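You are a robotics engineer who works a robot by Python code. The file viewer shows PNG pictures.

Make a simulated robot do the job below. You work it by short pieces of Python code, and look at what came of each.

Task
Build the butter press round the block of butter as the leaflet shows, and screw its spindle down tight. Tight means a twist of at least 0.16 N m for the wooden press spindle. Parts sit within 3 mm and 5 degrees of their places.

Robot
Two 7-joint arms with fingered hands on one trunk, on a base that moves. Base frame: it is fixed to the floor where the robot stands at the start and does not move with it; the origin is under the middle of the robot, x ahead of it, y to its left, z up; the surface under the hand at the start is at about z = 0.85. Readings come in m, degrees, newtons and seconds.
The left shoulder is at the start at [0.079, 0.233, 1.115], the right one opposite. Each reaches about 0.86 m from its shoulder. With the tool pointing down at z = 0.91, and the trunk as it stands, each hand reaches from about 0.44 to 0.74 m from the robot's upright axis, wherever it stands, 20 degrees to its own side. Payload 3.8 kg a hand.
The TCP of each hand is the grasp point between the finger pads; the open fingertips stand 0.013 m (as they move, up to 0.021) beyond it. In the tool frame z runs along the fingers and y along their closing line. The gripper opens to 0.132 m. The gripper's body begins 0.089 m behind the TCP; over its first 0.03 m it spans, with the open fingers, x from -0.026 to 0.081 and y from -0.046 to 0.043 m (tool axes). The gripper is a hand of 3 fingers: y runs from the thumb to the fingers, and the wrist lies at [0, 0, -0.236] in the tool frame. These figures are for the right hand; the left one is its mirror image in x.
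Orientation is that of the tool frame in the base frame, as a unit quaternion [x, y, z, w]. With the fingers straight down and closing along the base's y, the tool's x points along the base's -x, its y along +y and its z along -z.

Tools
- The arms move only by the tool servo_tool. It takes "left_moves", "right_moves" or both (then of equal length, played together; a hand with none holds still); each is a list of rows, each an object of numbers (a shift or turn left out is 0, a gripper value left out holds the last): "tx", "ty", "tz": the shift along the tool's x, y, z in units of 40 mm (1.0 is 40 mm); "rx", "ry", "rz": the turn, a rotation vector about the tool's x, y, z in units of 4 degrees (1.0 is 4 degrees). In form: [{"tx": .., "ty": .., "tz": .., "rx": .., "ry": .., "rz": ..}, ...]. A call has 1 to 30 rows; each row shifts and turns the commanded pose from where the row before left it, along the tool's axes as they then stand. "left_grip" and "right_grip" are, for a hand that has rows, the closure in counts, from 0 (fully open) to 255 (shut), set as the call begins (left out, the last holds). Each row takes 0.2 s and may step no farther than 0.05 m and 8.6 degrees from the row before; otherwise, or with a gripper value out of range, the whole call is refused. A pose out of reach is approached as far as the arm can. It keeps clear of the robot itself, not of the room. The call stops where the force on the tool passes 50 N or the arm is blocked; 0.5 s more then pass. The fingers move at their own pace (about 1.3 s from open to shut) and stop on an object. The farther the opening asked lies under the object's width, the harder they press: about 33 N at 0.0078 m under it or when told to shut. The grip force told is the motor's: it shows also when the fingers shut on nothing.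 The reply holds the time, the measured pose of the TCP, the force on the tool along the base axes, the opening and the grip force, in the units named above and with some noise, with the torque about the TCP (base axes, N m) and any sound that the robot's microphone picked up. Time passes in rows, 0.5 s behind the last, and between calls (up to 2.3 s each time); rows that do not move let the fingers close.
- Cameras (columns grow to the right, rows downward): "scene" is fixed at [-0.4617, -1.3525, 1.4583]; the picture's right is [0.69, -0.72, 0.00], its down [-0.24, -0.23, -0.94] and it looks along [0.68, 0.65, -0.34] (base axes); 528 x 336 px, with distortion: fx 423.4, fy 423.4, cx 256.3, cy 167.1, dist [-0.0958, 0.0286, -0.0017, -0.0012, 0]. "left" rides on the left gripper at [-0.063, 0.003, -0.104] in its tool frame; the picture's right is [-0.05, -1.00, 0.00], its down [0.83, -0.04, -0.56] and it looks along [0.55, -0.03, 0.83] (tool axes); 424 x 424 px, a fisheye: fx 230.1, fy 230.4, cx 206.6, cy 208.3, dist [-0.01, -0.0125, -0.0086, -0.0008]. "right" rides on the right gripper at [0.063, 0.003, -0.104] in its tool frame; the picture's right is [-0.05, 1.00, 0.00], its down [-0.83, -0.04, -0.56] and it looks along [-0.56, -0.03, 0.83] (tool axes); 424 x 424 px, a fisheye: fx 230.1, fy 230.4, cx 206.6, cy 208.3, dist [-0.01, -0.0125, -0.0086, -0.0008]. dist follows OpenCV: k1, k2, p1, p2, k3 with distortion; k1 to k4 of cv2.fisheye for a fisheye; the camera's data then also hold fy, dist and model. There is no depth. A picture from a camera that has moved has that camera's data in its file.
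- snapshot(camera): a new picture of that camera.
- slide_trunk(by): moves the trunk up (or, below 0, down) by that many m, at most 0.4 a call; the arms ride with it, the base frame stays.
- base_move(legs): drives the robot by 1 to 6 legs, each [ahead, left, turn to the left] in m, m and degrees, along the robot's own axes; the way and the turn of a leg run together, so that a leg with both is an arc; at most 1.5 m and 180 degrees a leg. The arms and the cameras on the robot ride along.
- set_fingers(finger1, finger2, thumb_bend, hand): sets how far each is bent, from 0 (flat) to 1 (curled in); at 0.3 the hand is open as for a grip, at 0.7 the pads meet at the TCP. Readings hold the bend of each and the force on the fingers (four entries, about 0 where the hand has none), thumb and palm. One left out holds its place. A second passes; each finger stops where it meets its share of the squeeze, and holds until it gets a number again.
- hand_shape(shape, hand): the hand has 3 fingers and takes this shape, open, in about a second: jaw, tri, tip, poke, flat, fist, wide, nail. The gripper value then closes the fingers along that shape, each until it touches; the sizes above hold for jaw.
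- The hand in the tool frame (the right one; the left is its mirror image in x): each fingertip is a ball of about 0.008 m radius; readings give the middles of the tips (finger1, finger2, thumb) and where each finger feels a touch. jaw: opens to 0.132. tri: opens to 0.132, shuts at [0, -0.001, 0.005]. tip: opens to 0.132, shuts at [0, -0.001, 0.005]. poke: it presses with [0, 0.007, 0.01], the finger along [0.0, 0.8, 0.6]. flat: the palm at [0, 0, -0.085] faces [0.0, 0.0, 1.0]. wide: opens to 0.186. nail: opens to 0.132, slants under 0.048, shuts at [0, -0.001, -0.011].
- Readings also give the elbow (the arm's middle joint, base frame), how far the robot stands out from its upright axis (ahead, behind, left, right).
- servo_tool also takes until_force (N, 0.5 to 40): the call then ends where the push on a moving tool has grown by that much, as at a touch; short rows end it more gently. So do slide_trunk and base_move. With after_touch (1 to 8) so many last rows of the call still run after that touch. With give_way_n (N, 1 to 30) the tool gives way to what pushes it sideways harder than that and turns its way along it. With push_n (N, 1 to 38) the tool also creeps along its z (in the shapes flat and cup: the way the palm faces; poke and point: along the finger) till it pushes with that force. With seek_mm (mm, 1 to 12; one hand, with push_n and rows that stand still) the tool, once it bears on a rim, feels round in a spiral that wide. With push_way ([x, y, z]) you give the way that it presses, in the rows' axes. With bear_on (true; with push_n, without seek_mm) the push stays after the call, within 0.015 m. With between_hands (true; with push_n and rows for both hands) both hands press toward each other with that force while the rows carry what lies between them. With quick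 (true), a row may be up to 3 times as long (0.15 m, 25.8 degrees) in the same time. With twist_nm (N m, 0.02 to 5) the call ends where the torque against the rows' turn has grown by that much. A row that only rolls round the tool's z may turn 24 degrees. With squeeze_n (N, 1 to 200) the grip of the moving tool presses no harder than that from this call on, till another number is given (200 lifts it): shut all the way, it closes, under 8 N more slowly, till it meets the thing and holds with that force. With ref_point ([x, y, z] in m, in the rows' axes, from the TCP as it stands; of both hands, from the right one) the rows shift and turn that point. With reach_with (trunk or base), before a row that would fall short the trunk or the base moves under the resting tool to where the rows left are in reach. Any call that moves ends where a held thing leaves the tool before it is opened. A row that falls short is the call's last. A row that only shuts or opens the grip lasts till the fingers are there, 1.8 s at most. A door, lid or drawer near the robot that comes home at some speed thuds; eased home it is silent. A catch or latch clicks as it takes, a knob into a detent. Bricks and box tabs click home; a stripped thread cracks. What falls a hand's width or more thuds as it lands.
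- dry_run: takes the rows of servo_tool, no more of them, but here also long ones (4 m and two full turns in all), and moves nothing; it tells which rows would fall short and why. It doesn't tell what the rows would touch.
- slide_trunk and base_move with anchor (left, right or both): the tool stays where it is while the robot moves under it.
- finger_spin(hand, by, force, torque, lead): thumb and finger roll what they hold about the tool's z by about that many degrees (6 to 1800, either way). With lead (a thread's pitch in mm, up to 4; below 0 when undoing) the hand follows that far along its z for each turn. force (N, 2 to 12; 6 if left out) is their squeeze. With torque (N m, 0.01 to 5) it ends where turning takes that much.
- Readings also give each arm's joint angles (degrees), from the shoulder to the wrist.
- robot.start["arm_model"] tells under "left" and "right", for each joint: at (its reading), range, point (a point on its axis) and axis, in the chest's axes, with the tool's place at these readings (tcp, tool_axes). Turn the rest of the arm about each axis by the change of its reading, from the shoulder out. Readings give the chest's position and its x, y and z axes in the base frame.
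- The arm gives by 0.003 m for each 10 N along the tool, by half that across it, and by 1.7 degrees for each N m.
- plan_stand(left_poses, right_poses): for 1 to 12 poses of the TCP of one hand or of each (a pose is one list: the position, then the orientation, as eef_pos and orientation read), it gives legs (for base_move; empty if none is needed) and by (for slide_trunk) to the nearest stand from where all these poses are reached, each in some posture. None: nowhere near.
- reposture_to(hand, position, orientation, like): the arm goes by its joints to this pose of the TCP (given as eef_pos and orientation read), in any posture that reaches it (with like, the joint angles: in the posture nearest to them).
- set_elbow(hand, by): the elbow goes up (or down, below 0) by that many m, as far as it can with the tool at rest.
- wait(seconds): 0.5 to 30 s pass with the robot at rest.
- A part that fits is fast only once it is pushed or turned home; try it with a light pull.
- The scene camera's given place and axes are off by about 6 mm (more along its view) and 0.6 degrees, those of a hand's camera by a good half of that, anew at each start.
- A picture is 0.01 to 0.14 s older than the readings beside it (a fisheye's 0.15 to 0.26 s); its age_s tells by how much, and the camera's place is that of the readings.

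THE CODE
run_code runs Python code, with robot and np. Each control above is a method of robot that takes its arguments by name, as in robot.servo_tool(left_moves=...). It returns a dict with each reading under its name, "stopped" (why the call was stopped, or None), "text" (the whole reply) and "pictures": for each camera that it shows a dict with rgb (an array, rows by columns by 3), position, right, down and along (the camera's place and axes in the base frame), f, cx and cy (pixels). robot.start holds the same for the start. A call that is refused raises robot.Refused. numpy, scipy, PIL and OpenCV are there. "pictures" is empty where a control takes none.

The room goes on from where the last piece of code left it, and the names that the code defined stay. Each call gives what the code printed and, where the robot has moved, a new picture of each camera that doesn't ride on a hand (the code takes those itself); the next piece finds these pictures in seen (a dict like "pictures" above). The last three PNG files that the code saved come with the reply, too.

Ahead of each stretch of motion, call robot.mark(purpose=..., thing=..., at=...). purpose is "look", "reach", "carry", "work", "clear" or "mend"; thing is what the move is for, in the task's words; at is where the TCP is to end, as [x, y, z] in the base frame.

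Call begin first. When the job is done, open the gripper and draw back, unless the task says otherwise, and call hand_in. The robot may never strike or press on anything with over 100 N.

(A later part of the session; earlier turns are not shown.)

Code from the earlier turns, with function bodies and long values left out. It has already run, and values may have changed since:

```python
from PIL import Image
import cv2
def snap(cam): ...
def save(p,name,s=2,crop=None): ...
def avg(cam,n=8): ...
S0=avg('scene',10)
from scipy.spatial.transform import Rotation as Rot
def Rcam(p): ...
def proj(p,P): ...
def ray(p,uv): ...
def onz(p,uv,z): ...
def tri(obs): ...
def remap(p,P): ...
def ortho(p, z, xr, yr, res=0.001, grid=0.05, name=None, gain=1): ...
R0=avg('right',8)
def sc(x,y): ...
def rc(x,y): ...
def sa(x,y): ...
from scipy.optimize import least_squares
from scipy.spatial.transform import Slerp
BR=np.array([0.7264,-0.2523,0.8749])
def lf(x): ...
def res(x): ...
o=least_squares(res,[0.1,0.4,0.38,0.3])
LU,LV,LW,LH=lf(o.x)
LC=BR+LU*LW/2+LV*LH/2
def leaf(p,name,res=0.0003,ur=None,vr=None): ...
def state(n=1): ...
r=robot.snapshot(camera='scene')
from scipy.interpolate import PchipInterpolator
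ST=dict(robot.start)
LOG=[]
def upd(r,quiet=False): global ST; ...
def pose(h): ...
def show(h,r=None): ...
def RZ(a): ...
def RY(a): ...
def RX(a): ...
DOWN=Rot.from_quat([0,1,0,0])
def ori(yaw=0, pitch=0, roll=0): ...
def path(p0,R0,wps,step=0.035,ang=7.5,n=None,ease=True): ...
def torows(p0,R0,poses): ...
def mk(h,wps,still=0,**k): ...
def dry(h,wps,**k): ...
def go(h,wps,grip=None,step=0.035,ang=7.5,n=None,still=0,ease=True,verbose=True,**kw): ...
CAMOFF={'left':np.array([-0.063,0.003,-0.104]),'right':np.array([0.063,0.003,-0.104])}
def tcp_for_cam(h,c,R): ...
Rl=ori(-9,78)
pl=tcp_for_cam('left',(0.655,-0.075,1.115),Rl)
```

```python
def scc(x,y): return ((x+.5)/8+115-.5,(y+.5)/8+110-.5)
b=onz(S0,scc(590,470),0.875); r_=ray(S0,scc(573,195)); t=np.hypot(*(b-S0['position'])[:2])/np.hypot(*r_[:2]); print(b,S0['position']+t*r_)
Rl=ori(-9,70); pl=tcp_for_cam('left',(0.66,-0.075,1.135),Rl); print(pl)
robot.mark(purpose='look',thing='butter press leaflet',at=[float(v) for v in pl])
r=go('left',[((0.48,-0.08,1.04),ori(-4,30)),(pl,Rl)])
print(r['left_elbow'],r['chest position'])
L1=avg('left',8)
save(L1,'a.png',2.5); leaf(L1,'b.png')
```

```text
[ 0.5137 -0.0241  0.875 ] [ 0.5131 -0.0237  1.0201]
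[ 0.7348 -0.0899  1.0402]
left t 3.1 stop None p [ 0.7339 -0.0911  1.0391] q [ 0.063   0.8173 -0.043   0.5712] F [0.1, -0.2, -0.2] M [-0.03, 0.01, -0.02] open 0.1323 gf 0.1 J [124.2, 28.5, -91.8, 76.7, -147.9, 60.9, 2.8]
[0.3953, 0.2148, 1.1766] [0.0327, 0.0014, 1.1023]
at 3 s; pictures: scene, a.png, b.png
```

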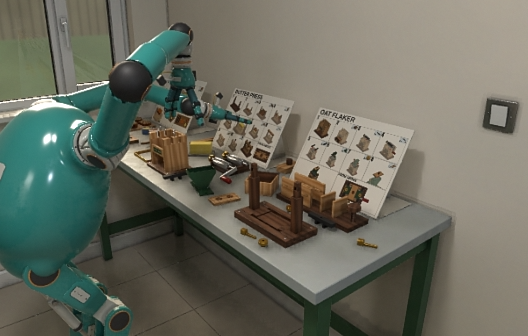

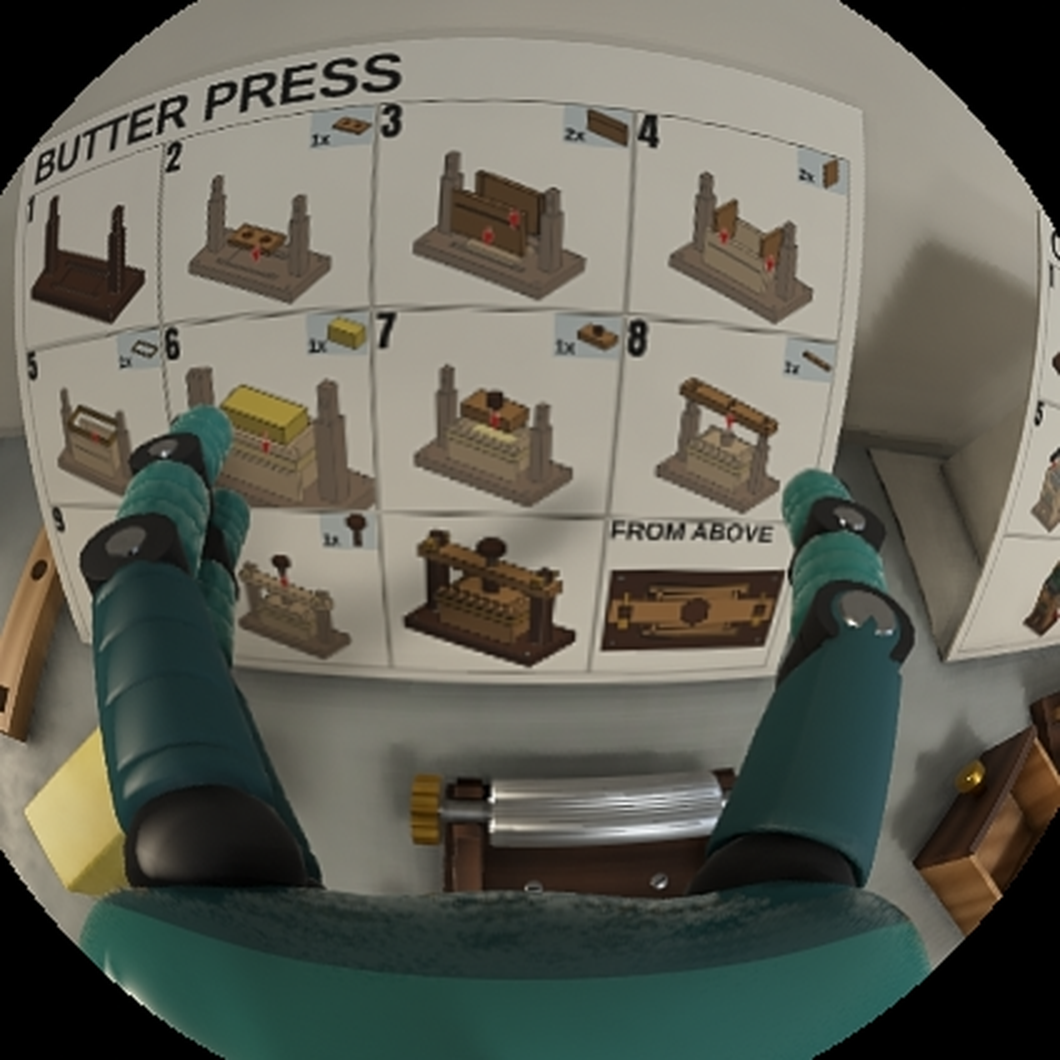

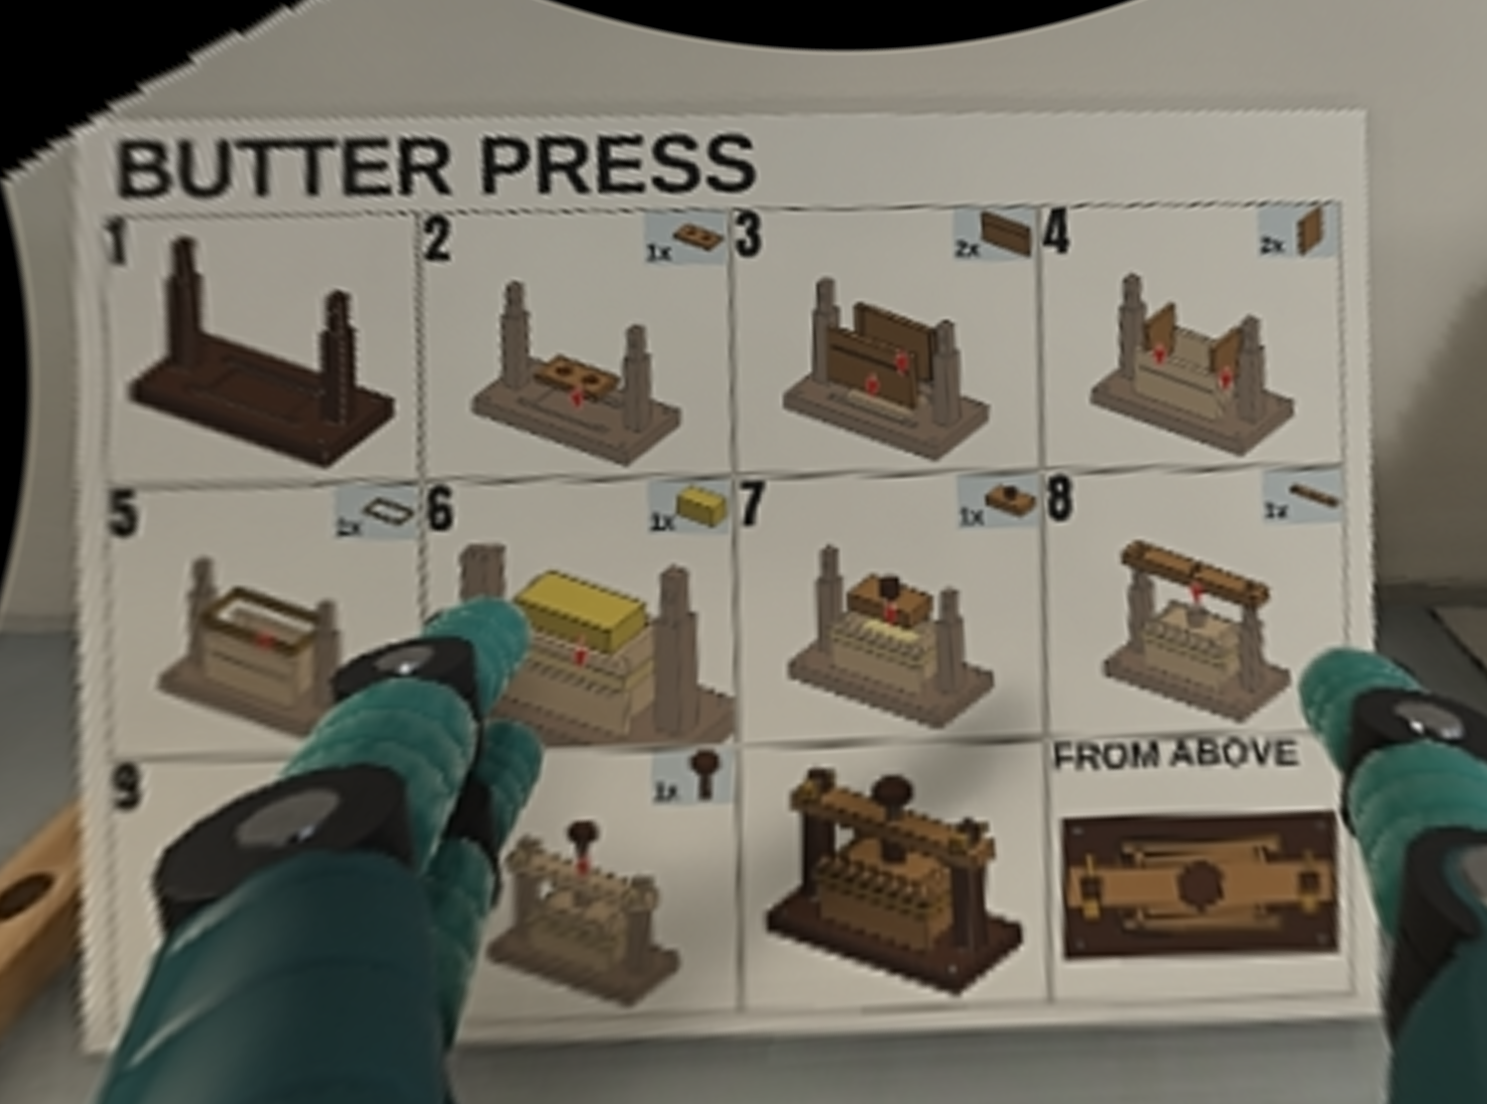

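```python
S1=avg('scene',10)
save(S1,'a.png',10,(105,105,235,190))
save(L1,'b.png',8,(145,195,325,275))
save(L1,'c.png',6,(65,35,345,140))
```

```text
at 3 s; pictures: a.png, b.png, c.png
```

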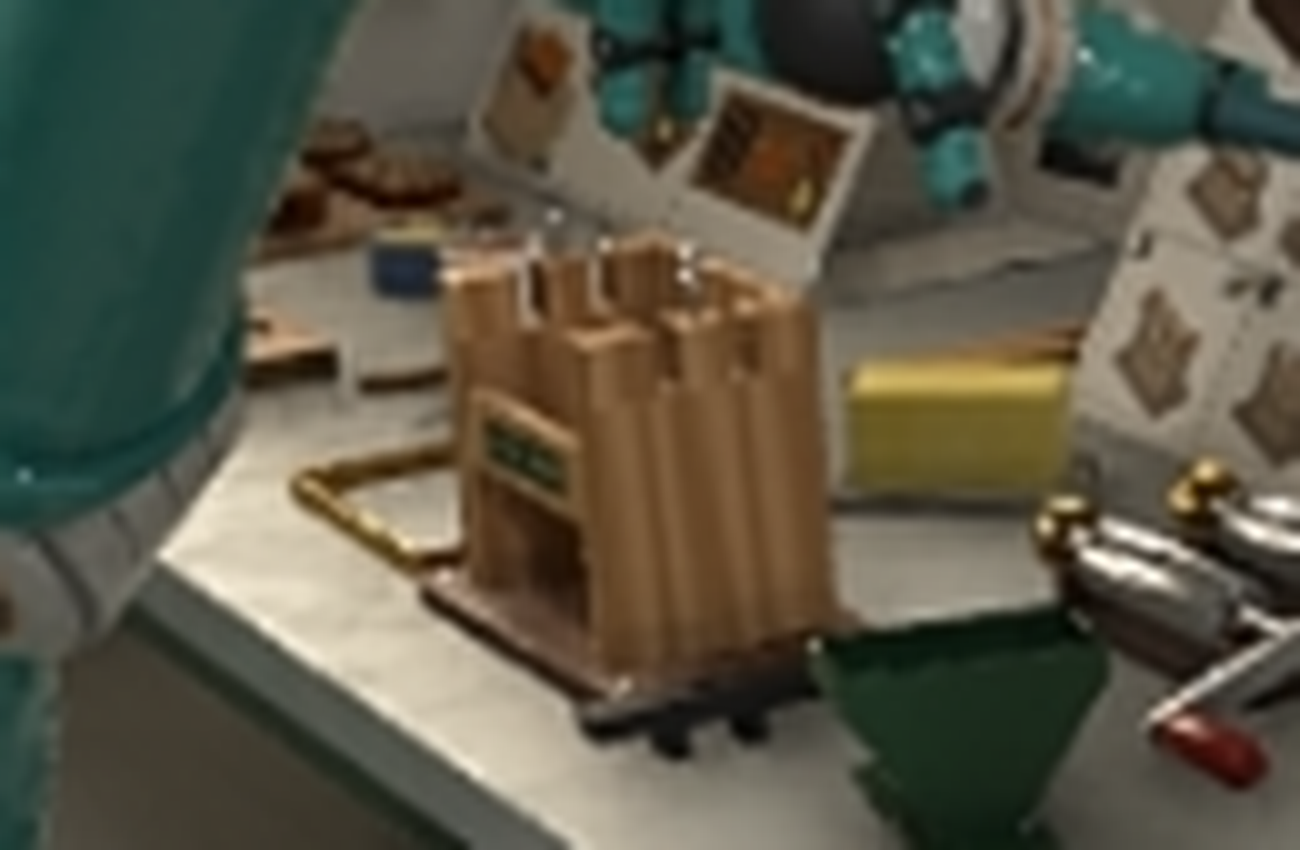

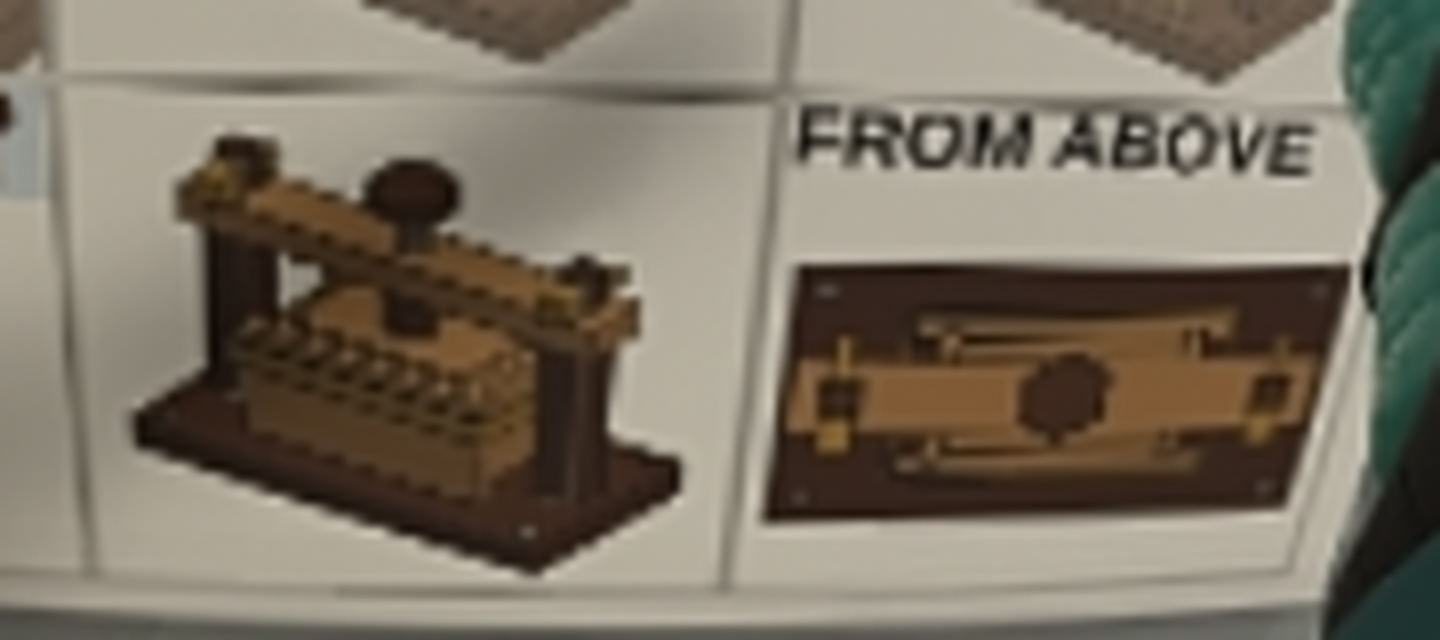

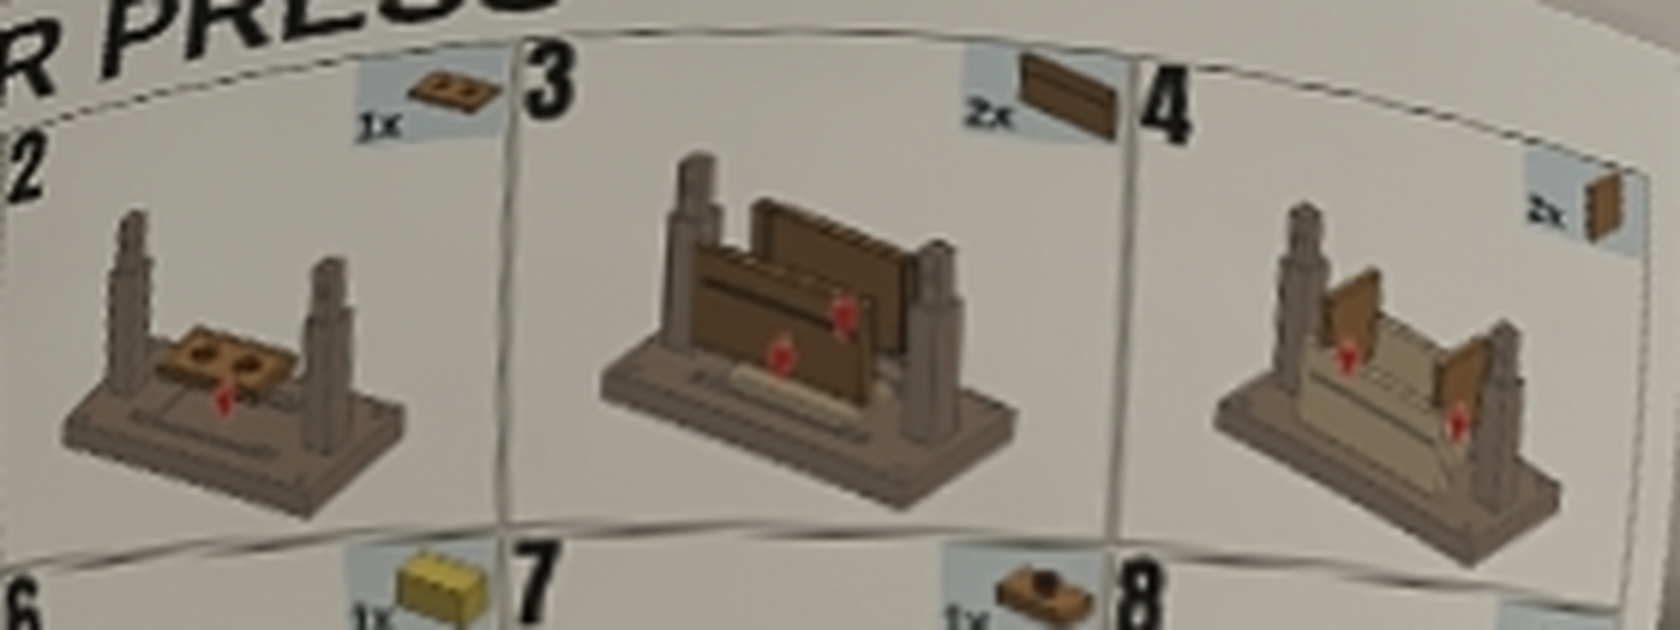

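```python
def s1a(x,y): return ((x+.5)/10+105-.5,(y+.5)/10+105-.5)
for uv in [(300,482),(415,562),(450,445)]: print(onz(S1,s1a(*uv),0.868))
Rl=ori(-3,52); pl=tcp_for_cam('left',(0.69,0.13,1.125),Rl); print(pl)
robot.mark(purpose='look',thing='leaflet step 9, butter and yoke, on the way to the hoop',at=[float(v) for v in pl])
r=go('left',[(pl,Rl)])
print(r['left_elbow'],r['chest position'])
L2=avg('left',8)
save(L2,'a.png',2.5); leaf(L2,'b.png')
```

```text
[0.4819 0.3429 0.868 ]
[0.4562 0.2035 0.868 ]
[0.5627 0.3424 0.868 ]
[0.733  0.1247 1.0113]
left t 5.2 stop None p [0.731  0.1244 1.0122] q [ 0.023   0.8975 -0.016   0.4402] F [-0.7, -1.2, 0.3] M [-0.02, 0.0, 0.02] open 0.1323 gf 0.1 J [124.4, 57.6, -93.8, 91.2, -123.6, 55.6, -14.8]
[0.3607, 0.3654, 1.2004] [0.0337, 0.0001, 1.0977]
at 5 s; pictures: scene, a.png, b.png
```

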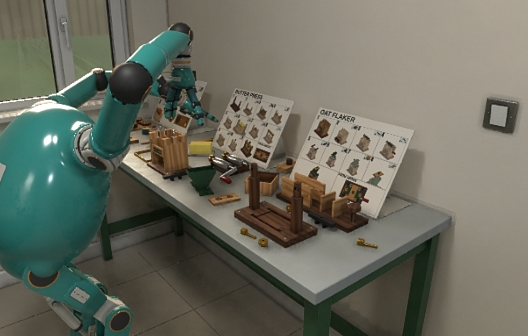

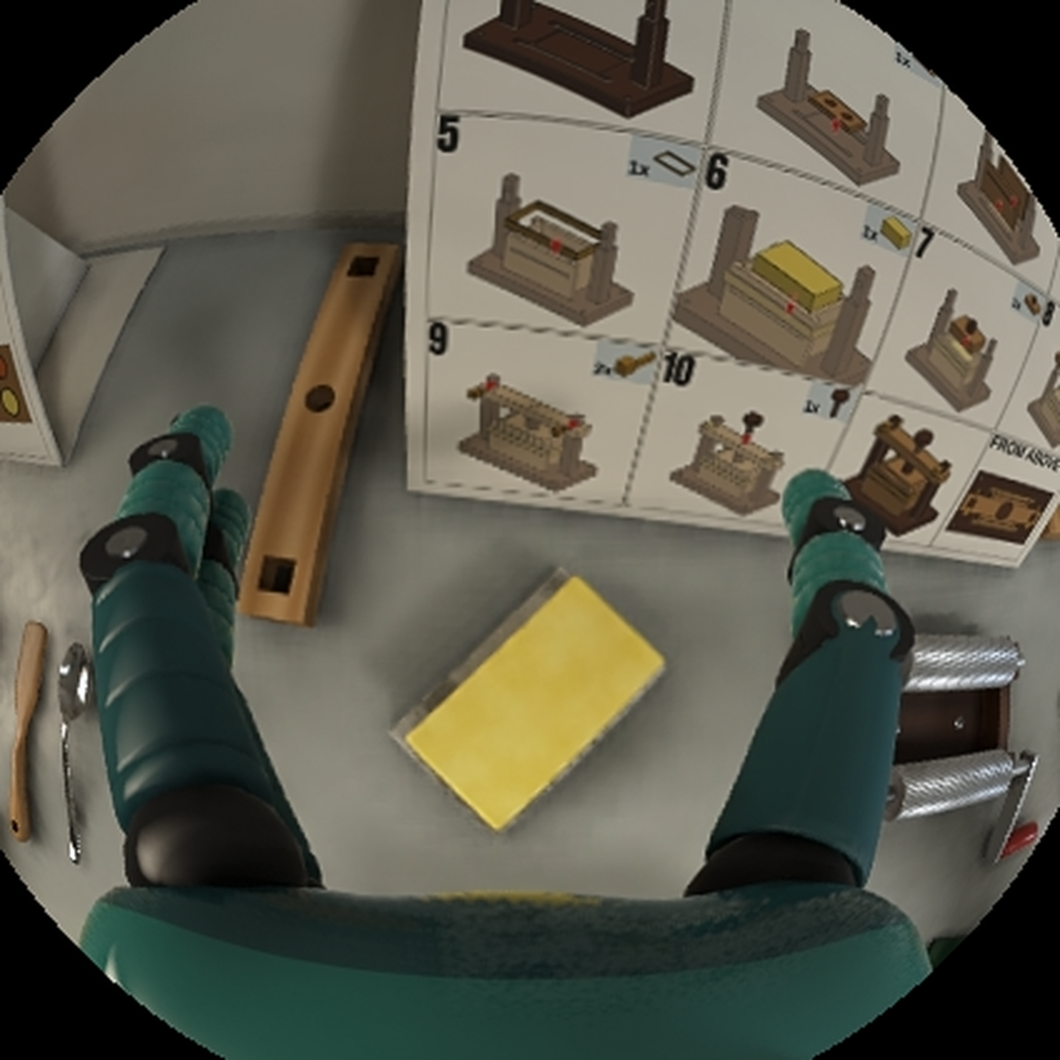

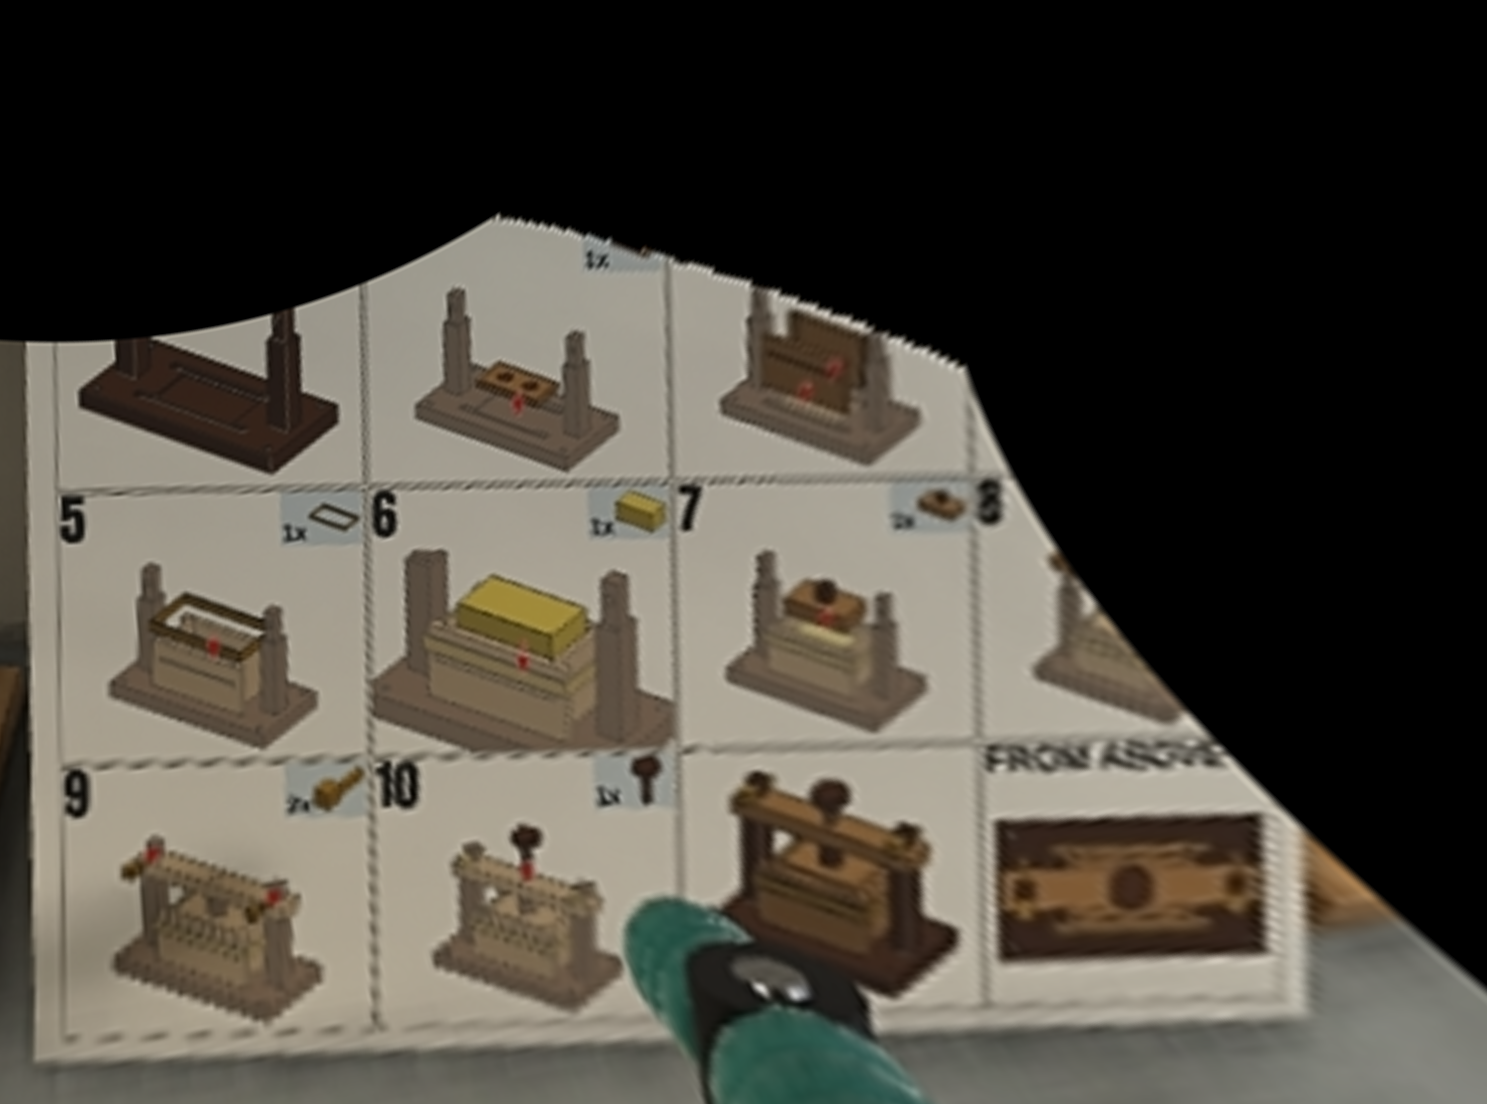

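```python
print('butter near corner', tri([(L2,rc(407,738)),(L1,rc(25,808)),(S1,s1a(868,364))]))
print('butter near corner', tri([(L2,rc(407,738)),(L1,rc(25,808))]))
print('yoke hole',tri([(L2,rc(319,398)),(L1,rc(38,570))]))
print('yoke corner',tri([(L2,rc(312,627)),(L1,rc(25,742))]))
print('leaflet BR',tri([(L2,rc(1019,567)),(R0,rc(613,699)),(S0,sa(608,885))]))
ortho(L2,0.875,(0.6,1.05),(-0.0,0.45),0.0004,name='a.png')
save(L2,'b.png',8,(140,210,290,345))
save(L2,'c.png',10,(165,120,345,215))
```

```text
butter near corner (array([0.676 , 0.1566, 0.9153]), [3.627389130164113, 5.95368714940072, 1.4597973263317574])
butter near corner (array([0.6766, 0.1622, 0.8975]), [1.347663458506336, 0.9181920186041487])
yoke hole (array([0.8457, 0.2211, 0.8644]), [0.5515793157367297, 0.4534132825741103])
yoke corner (array([0.7267, 0.2191, 0.8443]), [0.6760456796221531, 0.5130856382438549])
leaflet BR (array([ 0.7404, -0.2436,  0.8638]), [2.4355891766654296, 2.261734944655756, 1.963442020940066])
at 5 s; pictures: a.png, b.png, c.png
```

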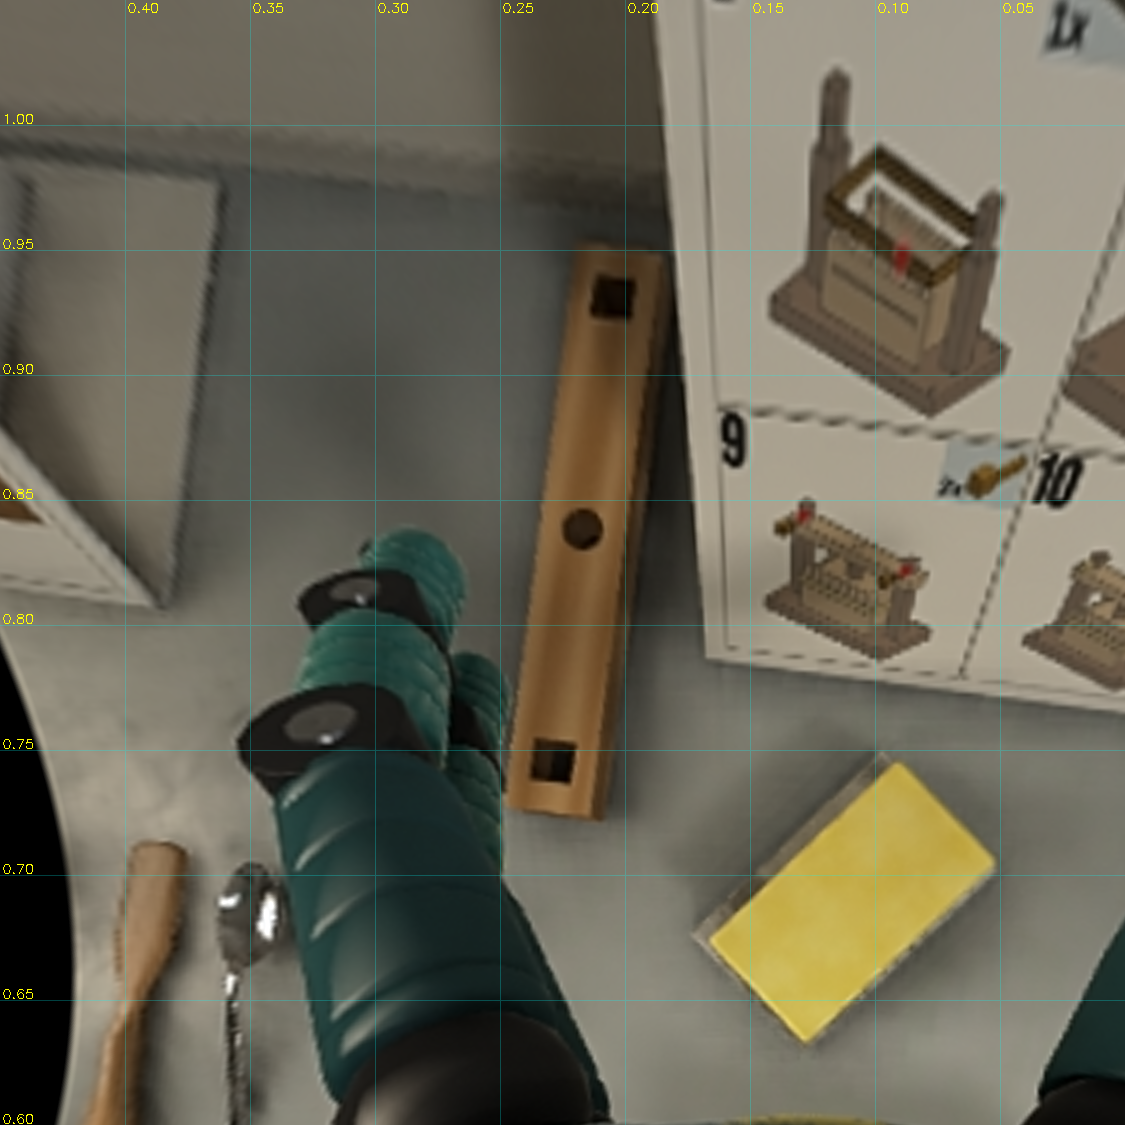

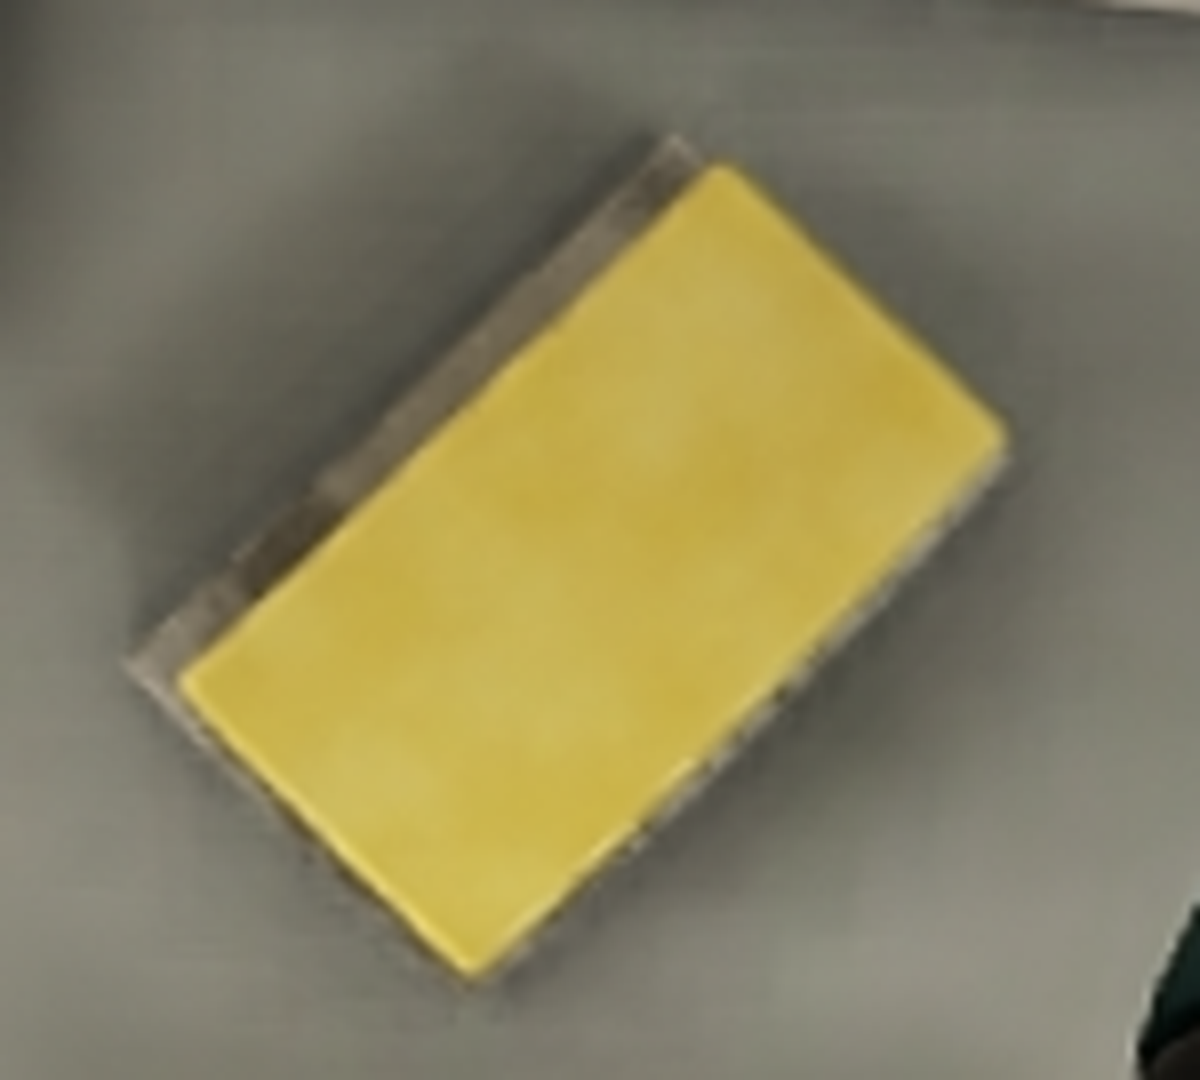

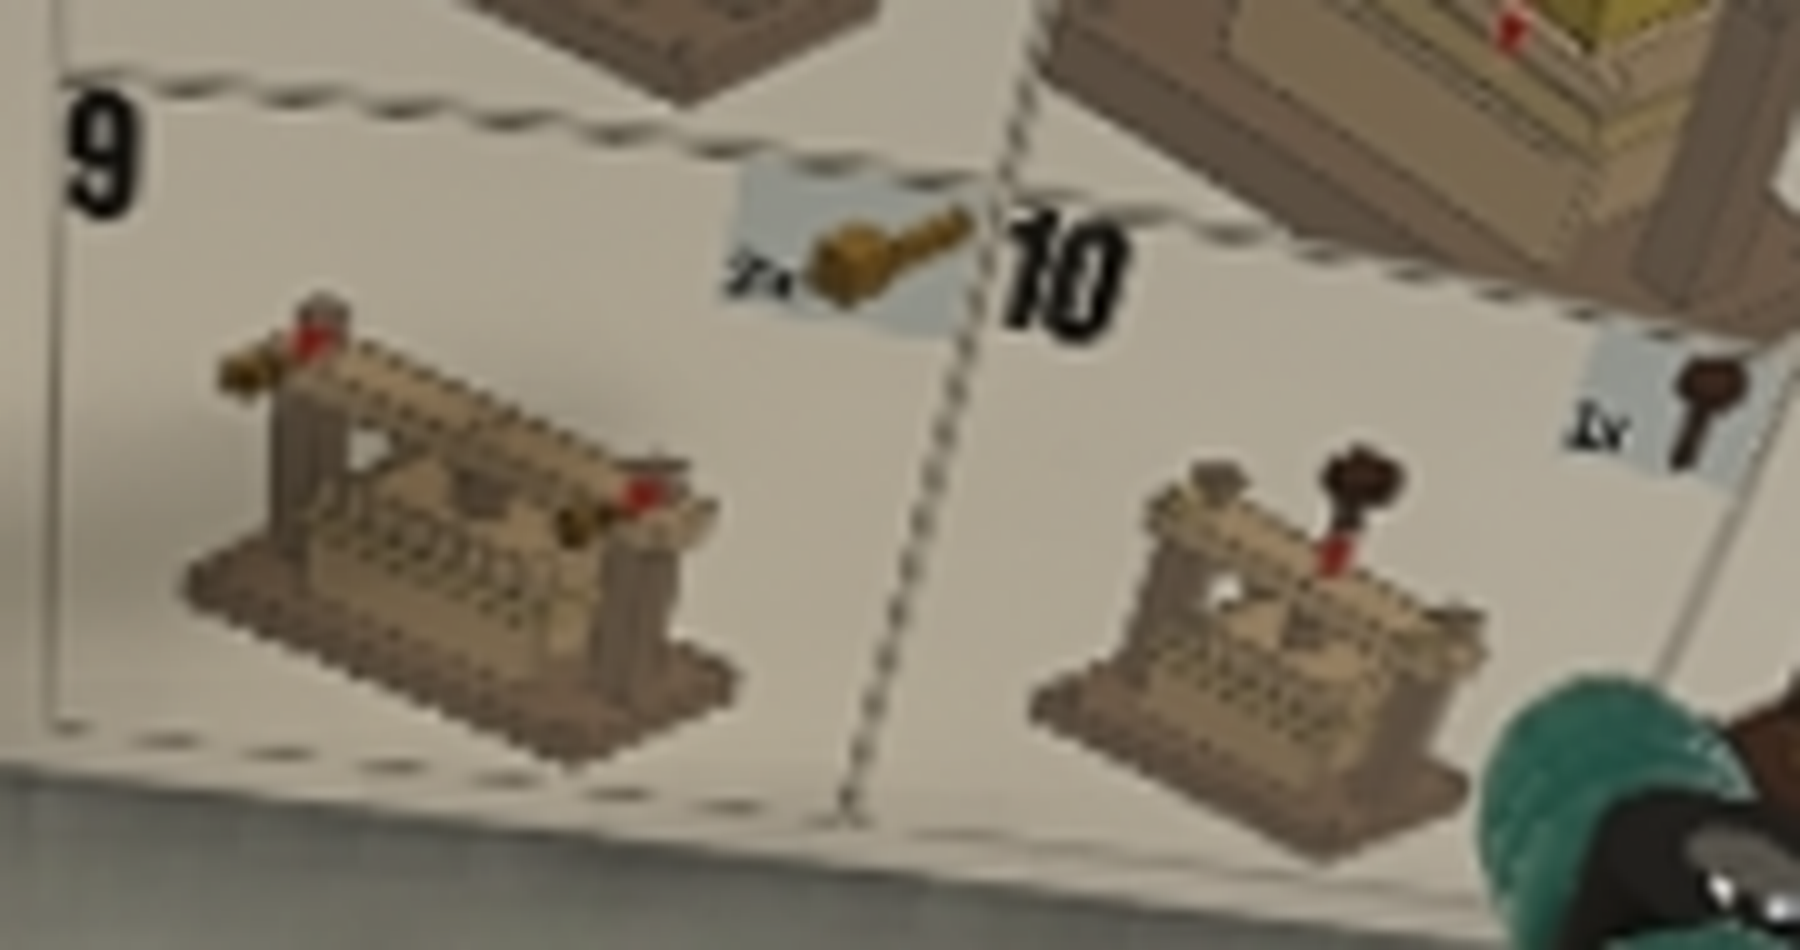

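```python
Rh=ori(80)
wps=[((0.66,0.25,1.03),ori(10,25,20)),((0.51,0.275,0.97),Rh)]
dry('left',wps)
```

```text
14 every row is in reach
left fingertips at the last pose, as now bent (base frame): [[0.442, 0.301, 0.967], [0.438, 0.277, 0.966], [0.586, 0.263, 0.967]]
at 5 s; pictures: scene
```

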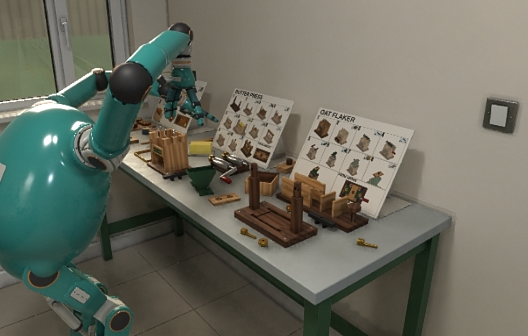

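```python
robot.mark(purpose='reach',thing='brass hoop',at=[0.51,0.275,0.865])
r=go('left',wps)
print(r['left_elbow'],r['chest position'])
L3=avg('left',8)
save(L3,'a.png',2.5); ortho(L3,0.86,(0.38,0.65),(0.12,0.42),0.0003,grid=0.02,name='b.png')
```

```text
left t 8.5 stop None p [0.5139 0.2746 0.9717] q [-0.644  0.765  0.003  0.002] F [-0.2, -0.2, -0.6] M [-0.01, 0.01, -0.02] open 0.1323 gf 0.1 J [126.4, 79.5, -93.8, 99.4, -71.4, 86.3, 34.6]
[0.2815, 0.4619, 1.2217] [0.0333, -0.0013, 1.1011]
at 8 s; pictures: scene, a.png, b.png
```

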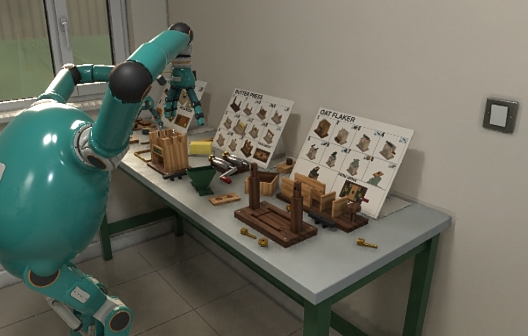

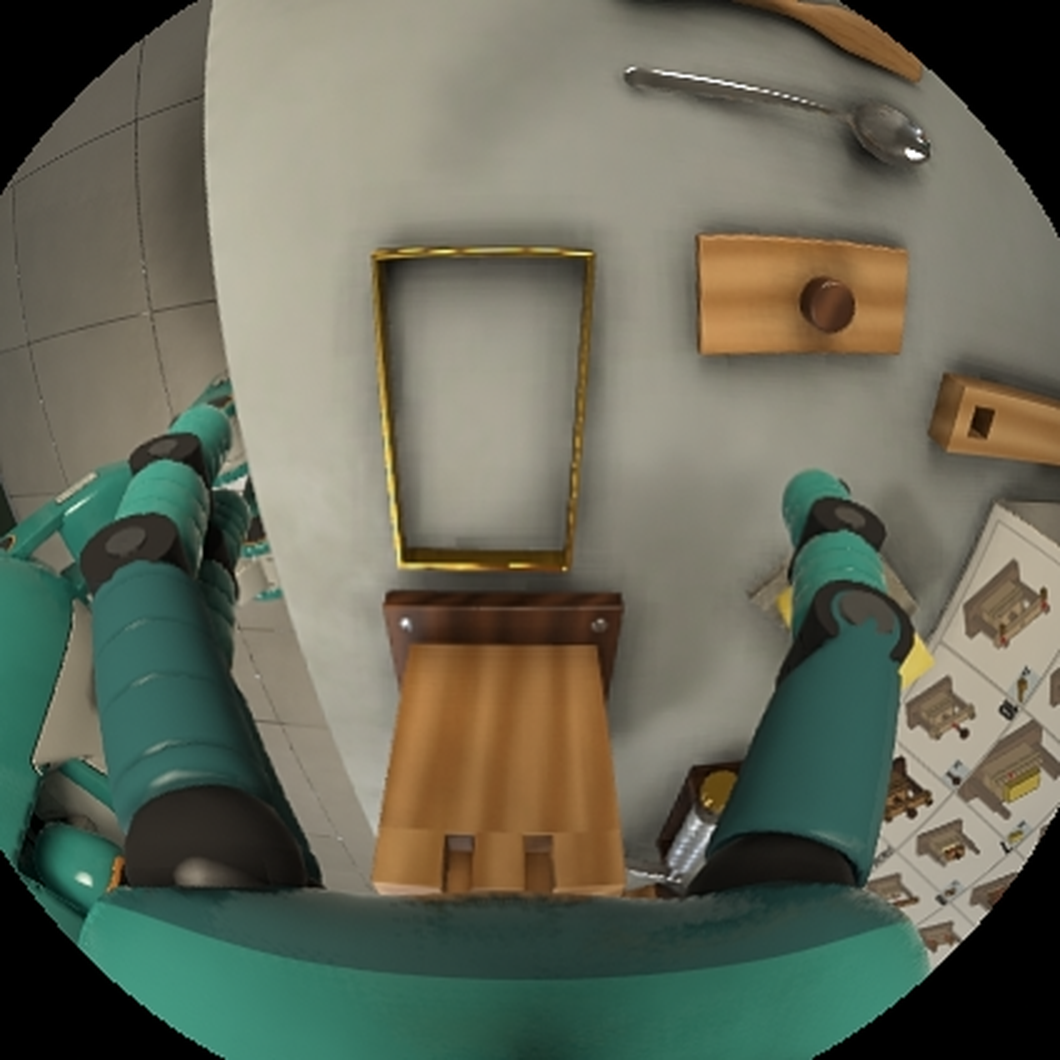

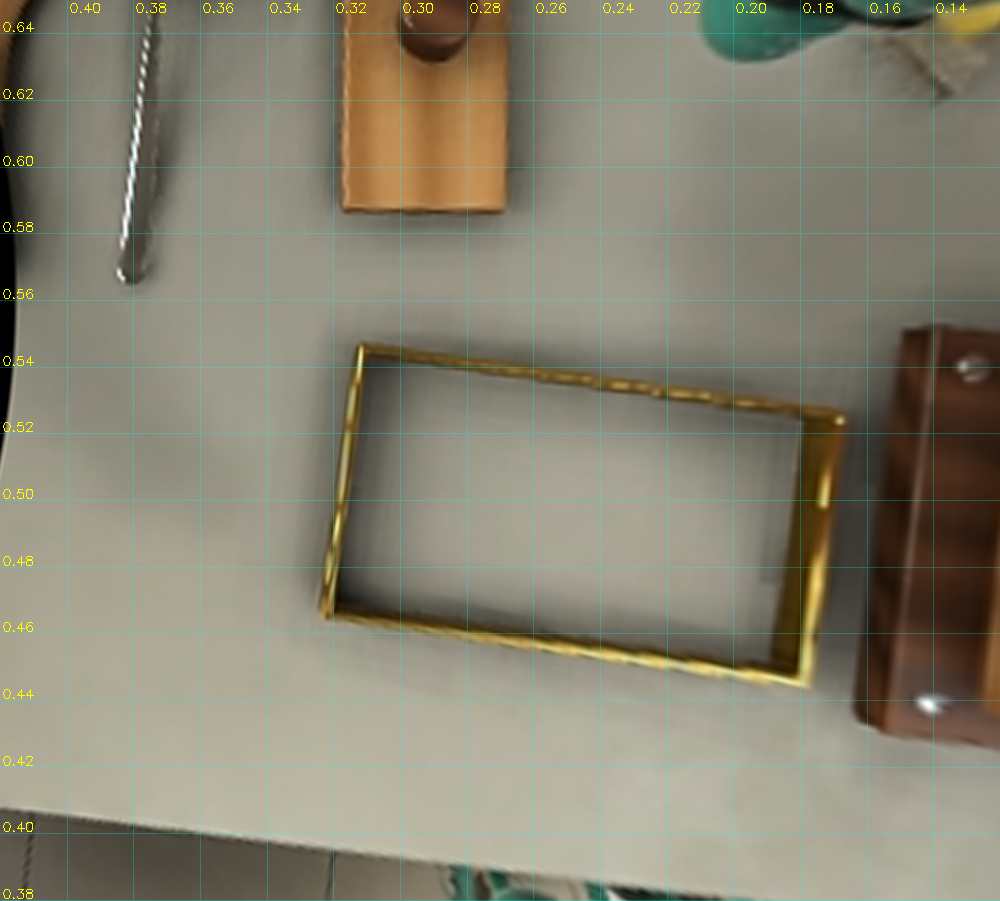

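```python
print('foil corner',tri([(L2,rc(393,735)),(L3,rc(750,598))]))
print('yoke mortise',tri([(L2,rc(277,575)),(L3,rc(982,422))]))
print('spoon tip',tri([(L2,rc(76,863)),(L3,rc(625,76))]))
print('leaflet BL',tri([(L2,rc(408,490)),(L3,rc(997,503))]))
print('wood handle',tri([(L2,rc(36,623)),(L3,rc(925,75))]))
C=np.array([onz(L3,rc(*uv),0.864) for uv in [(372,253),(596,251),(572,571),(397,570)]]);print(C,C.mean(0))
for i in range(4):
    d=C[(i+1)%4]-C[i]; print(np.linalg.norm(d),np.degrees(np.arctan2(d[1],d[0])))
save(L3,'a.png',7,(135,85,255,245))
print(ST['left_fingertips'])
```

```text
foil corner (array([0.6459, 0.1586, 0.8719]), [29.12392010971716, 24.771490341508706])
yoke mortise (array([0.7486, 0.2332, 0.8658]), [1.1345879613866812, 0.9055796469805959])
spoon tip (array([0.5677, 0.3834, 0.8461]), [0.3366017992553479, 0.48971882025850155])
leaflet BL (array([0.7965, 0.1717, 0.8541]), [1.3980498800324765, 0.9935314096472686])
wood handle (array([0.7147, 0.4092, 0.8527]), [0.11946422722649239, 0.10555339253086671])
[[0.466  0.3235 0.864 ]
 [0.5473 0.313  0.864 ]
 [0.5276 0.1692 0.864 ]
 [0.4448 0.1793 0.864 ]] [0.4964 0.2462 0.864 ]
0.08196807264541225 -7.36086653265828
0.14507663713714328 -97.83336182962954
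0.08340806302771016 173.07010648283966
0.145722892491283 81.60343037987839
[[-0.0121, 0.0741, 0.0056], [0.0117, 0.0741, 0.0051], [-0.0002, -0.0755, 0.0042]]
at 8 s; pictures: a.png
```

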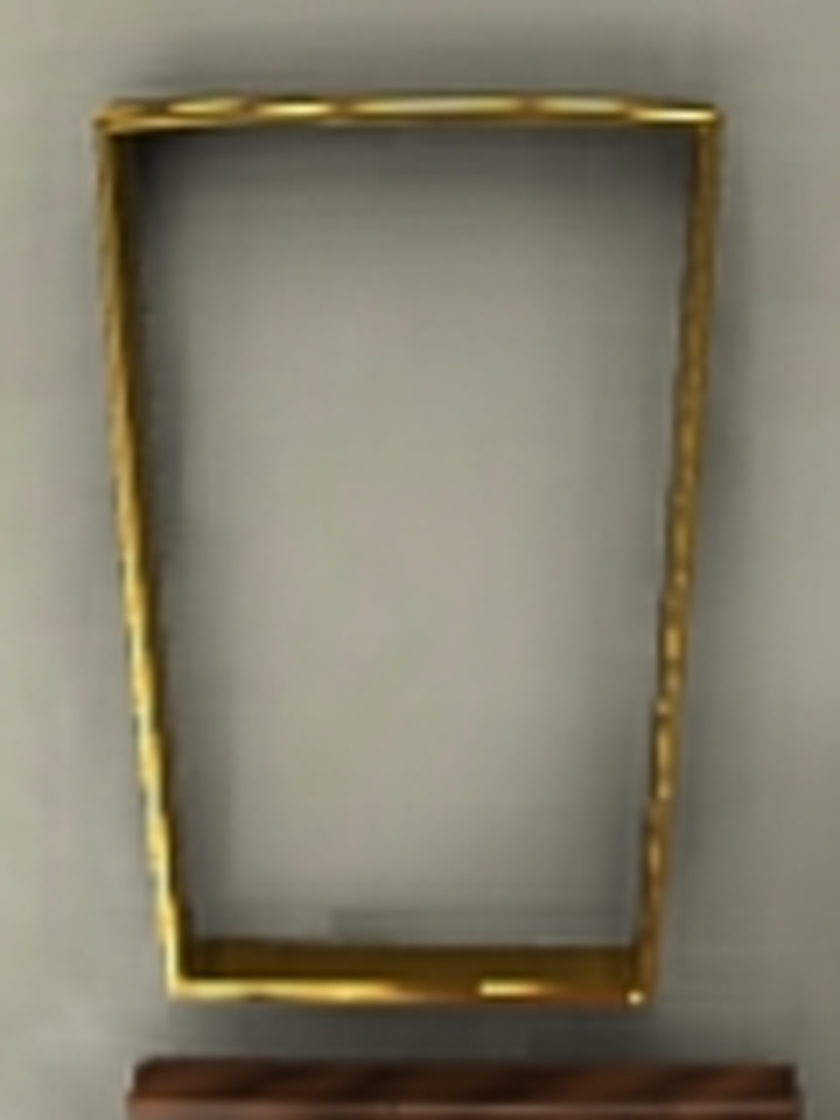

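```python
Rh=ori(82.3); hc=np.array([0.4964,0.2462,0]); hu=RZ(82.3).apply([1,0,0])
g=hc-0.012*hu
r=go('left',[((g[0],g[1],0.895),Rh)],grip=55,still=1)
print(r['left_fingertips'],r['left_bend'])
L4=avg('left',6)
save(L4,'a.png',2.5); ortho(L4,0.862,(0.40,0.6),(0.14,0.36),0.0002,grid=0.02,name='b.png')
```

```text
left t 10.0 stop None p [0.4932 0.2358 0.8947] q [-0.6564  0.7544 -0.001   0.    ] F [-0.3, 0.4, -1.1] M [0.01, 0.03, 0.01] open 0.0971 gf 0.0 J [119.5, 76.0, -95.3, 107.8, -77.5, 76.3, 46.5]
[[-0.012, 0.0576, 0.0046], [0.0116, 0.0577, 0.0062], [-0.0004, -0.0601, 0.0036]] [0.4, 0.4, 0.41]
at 10 s; pictures: scene, a.png, b.png
```

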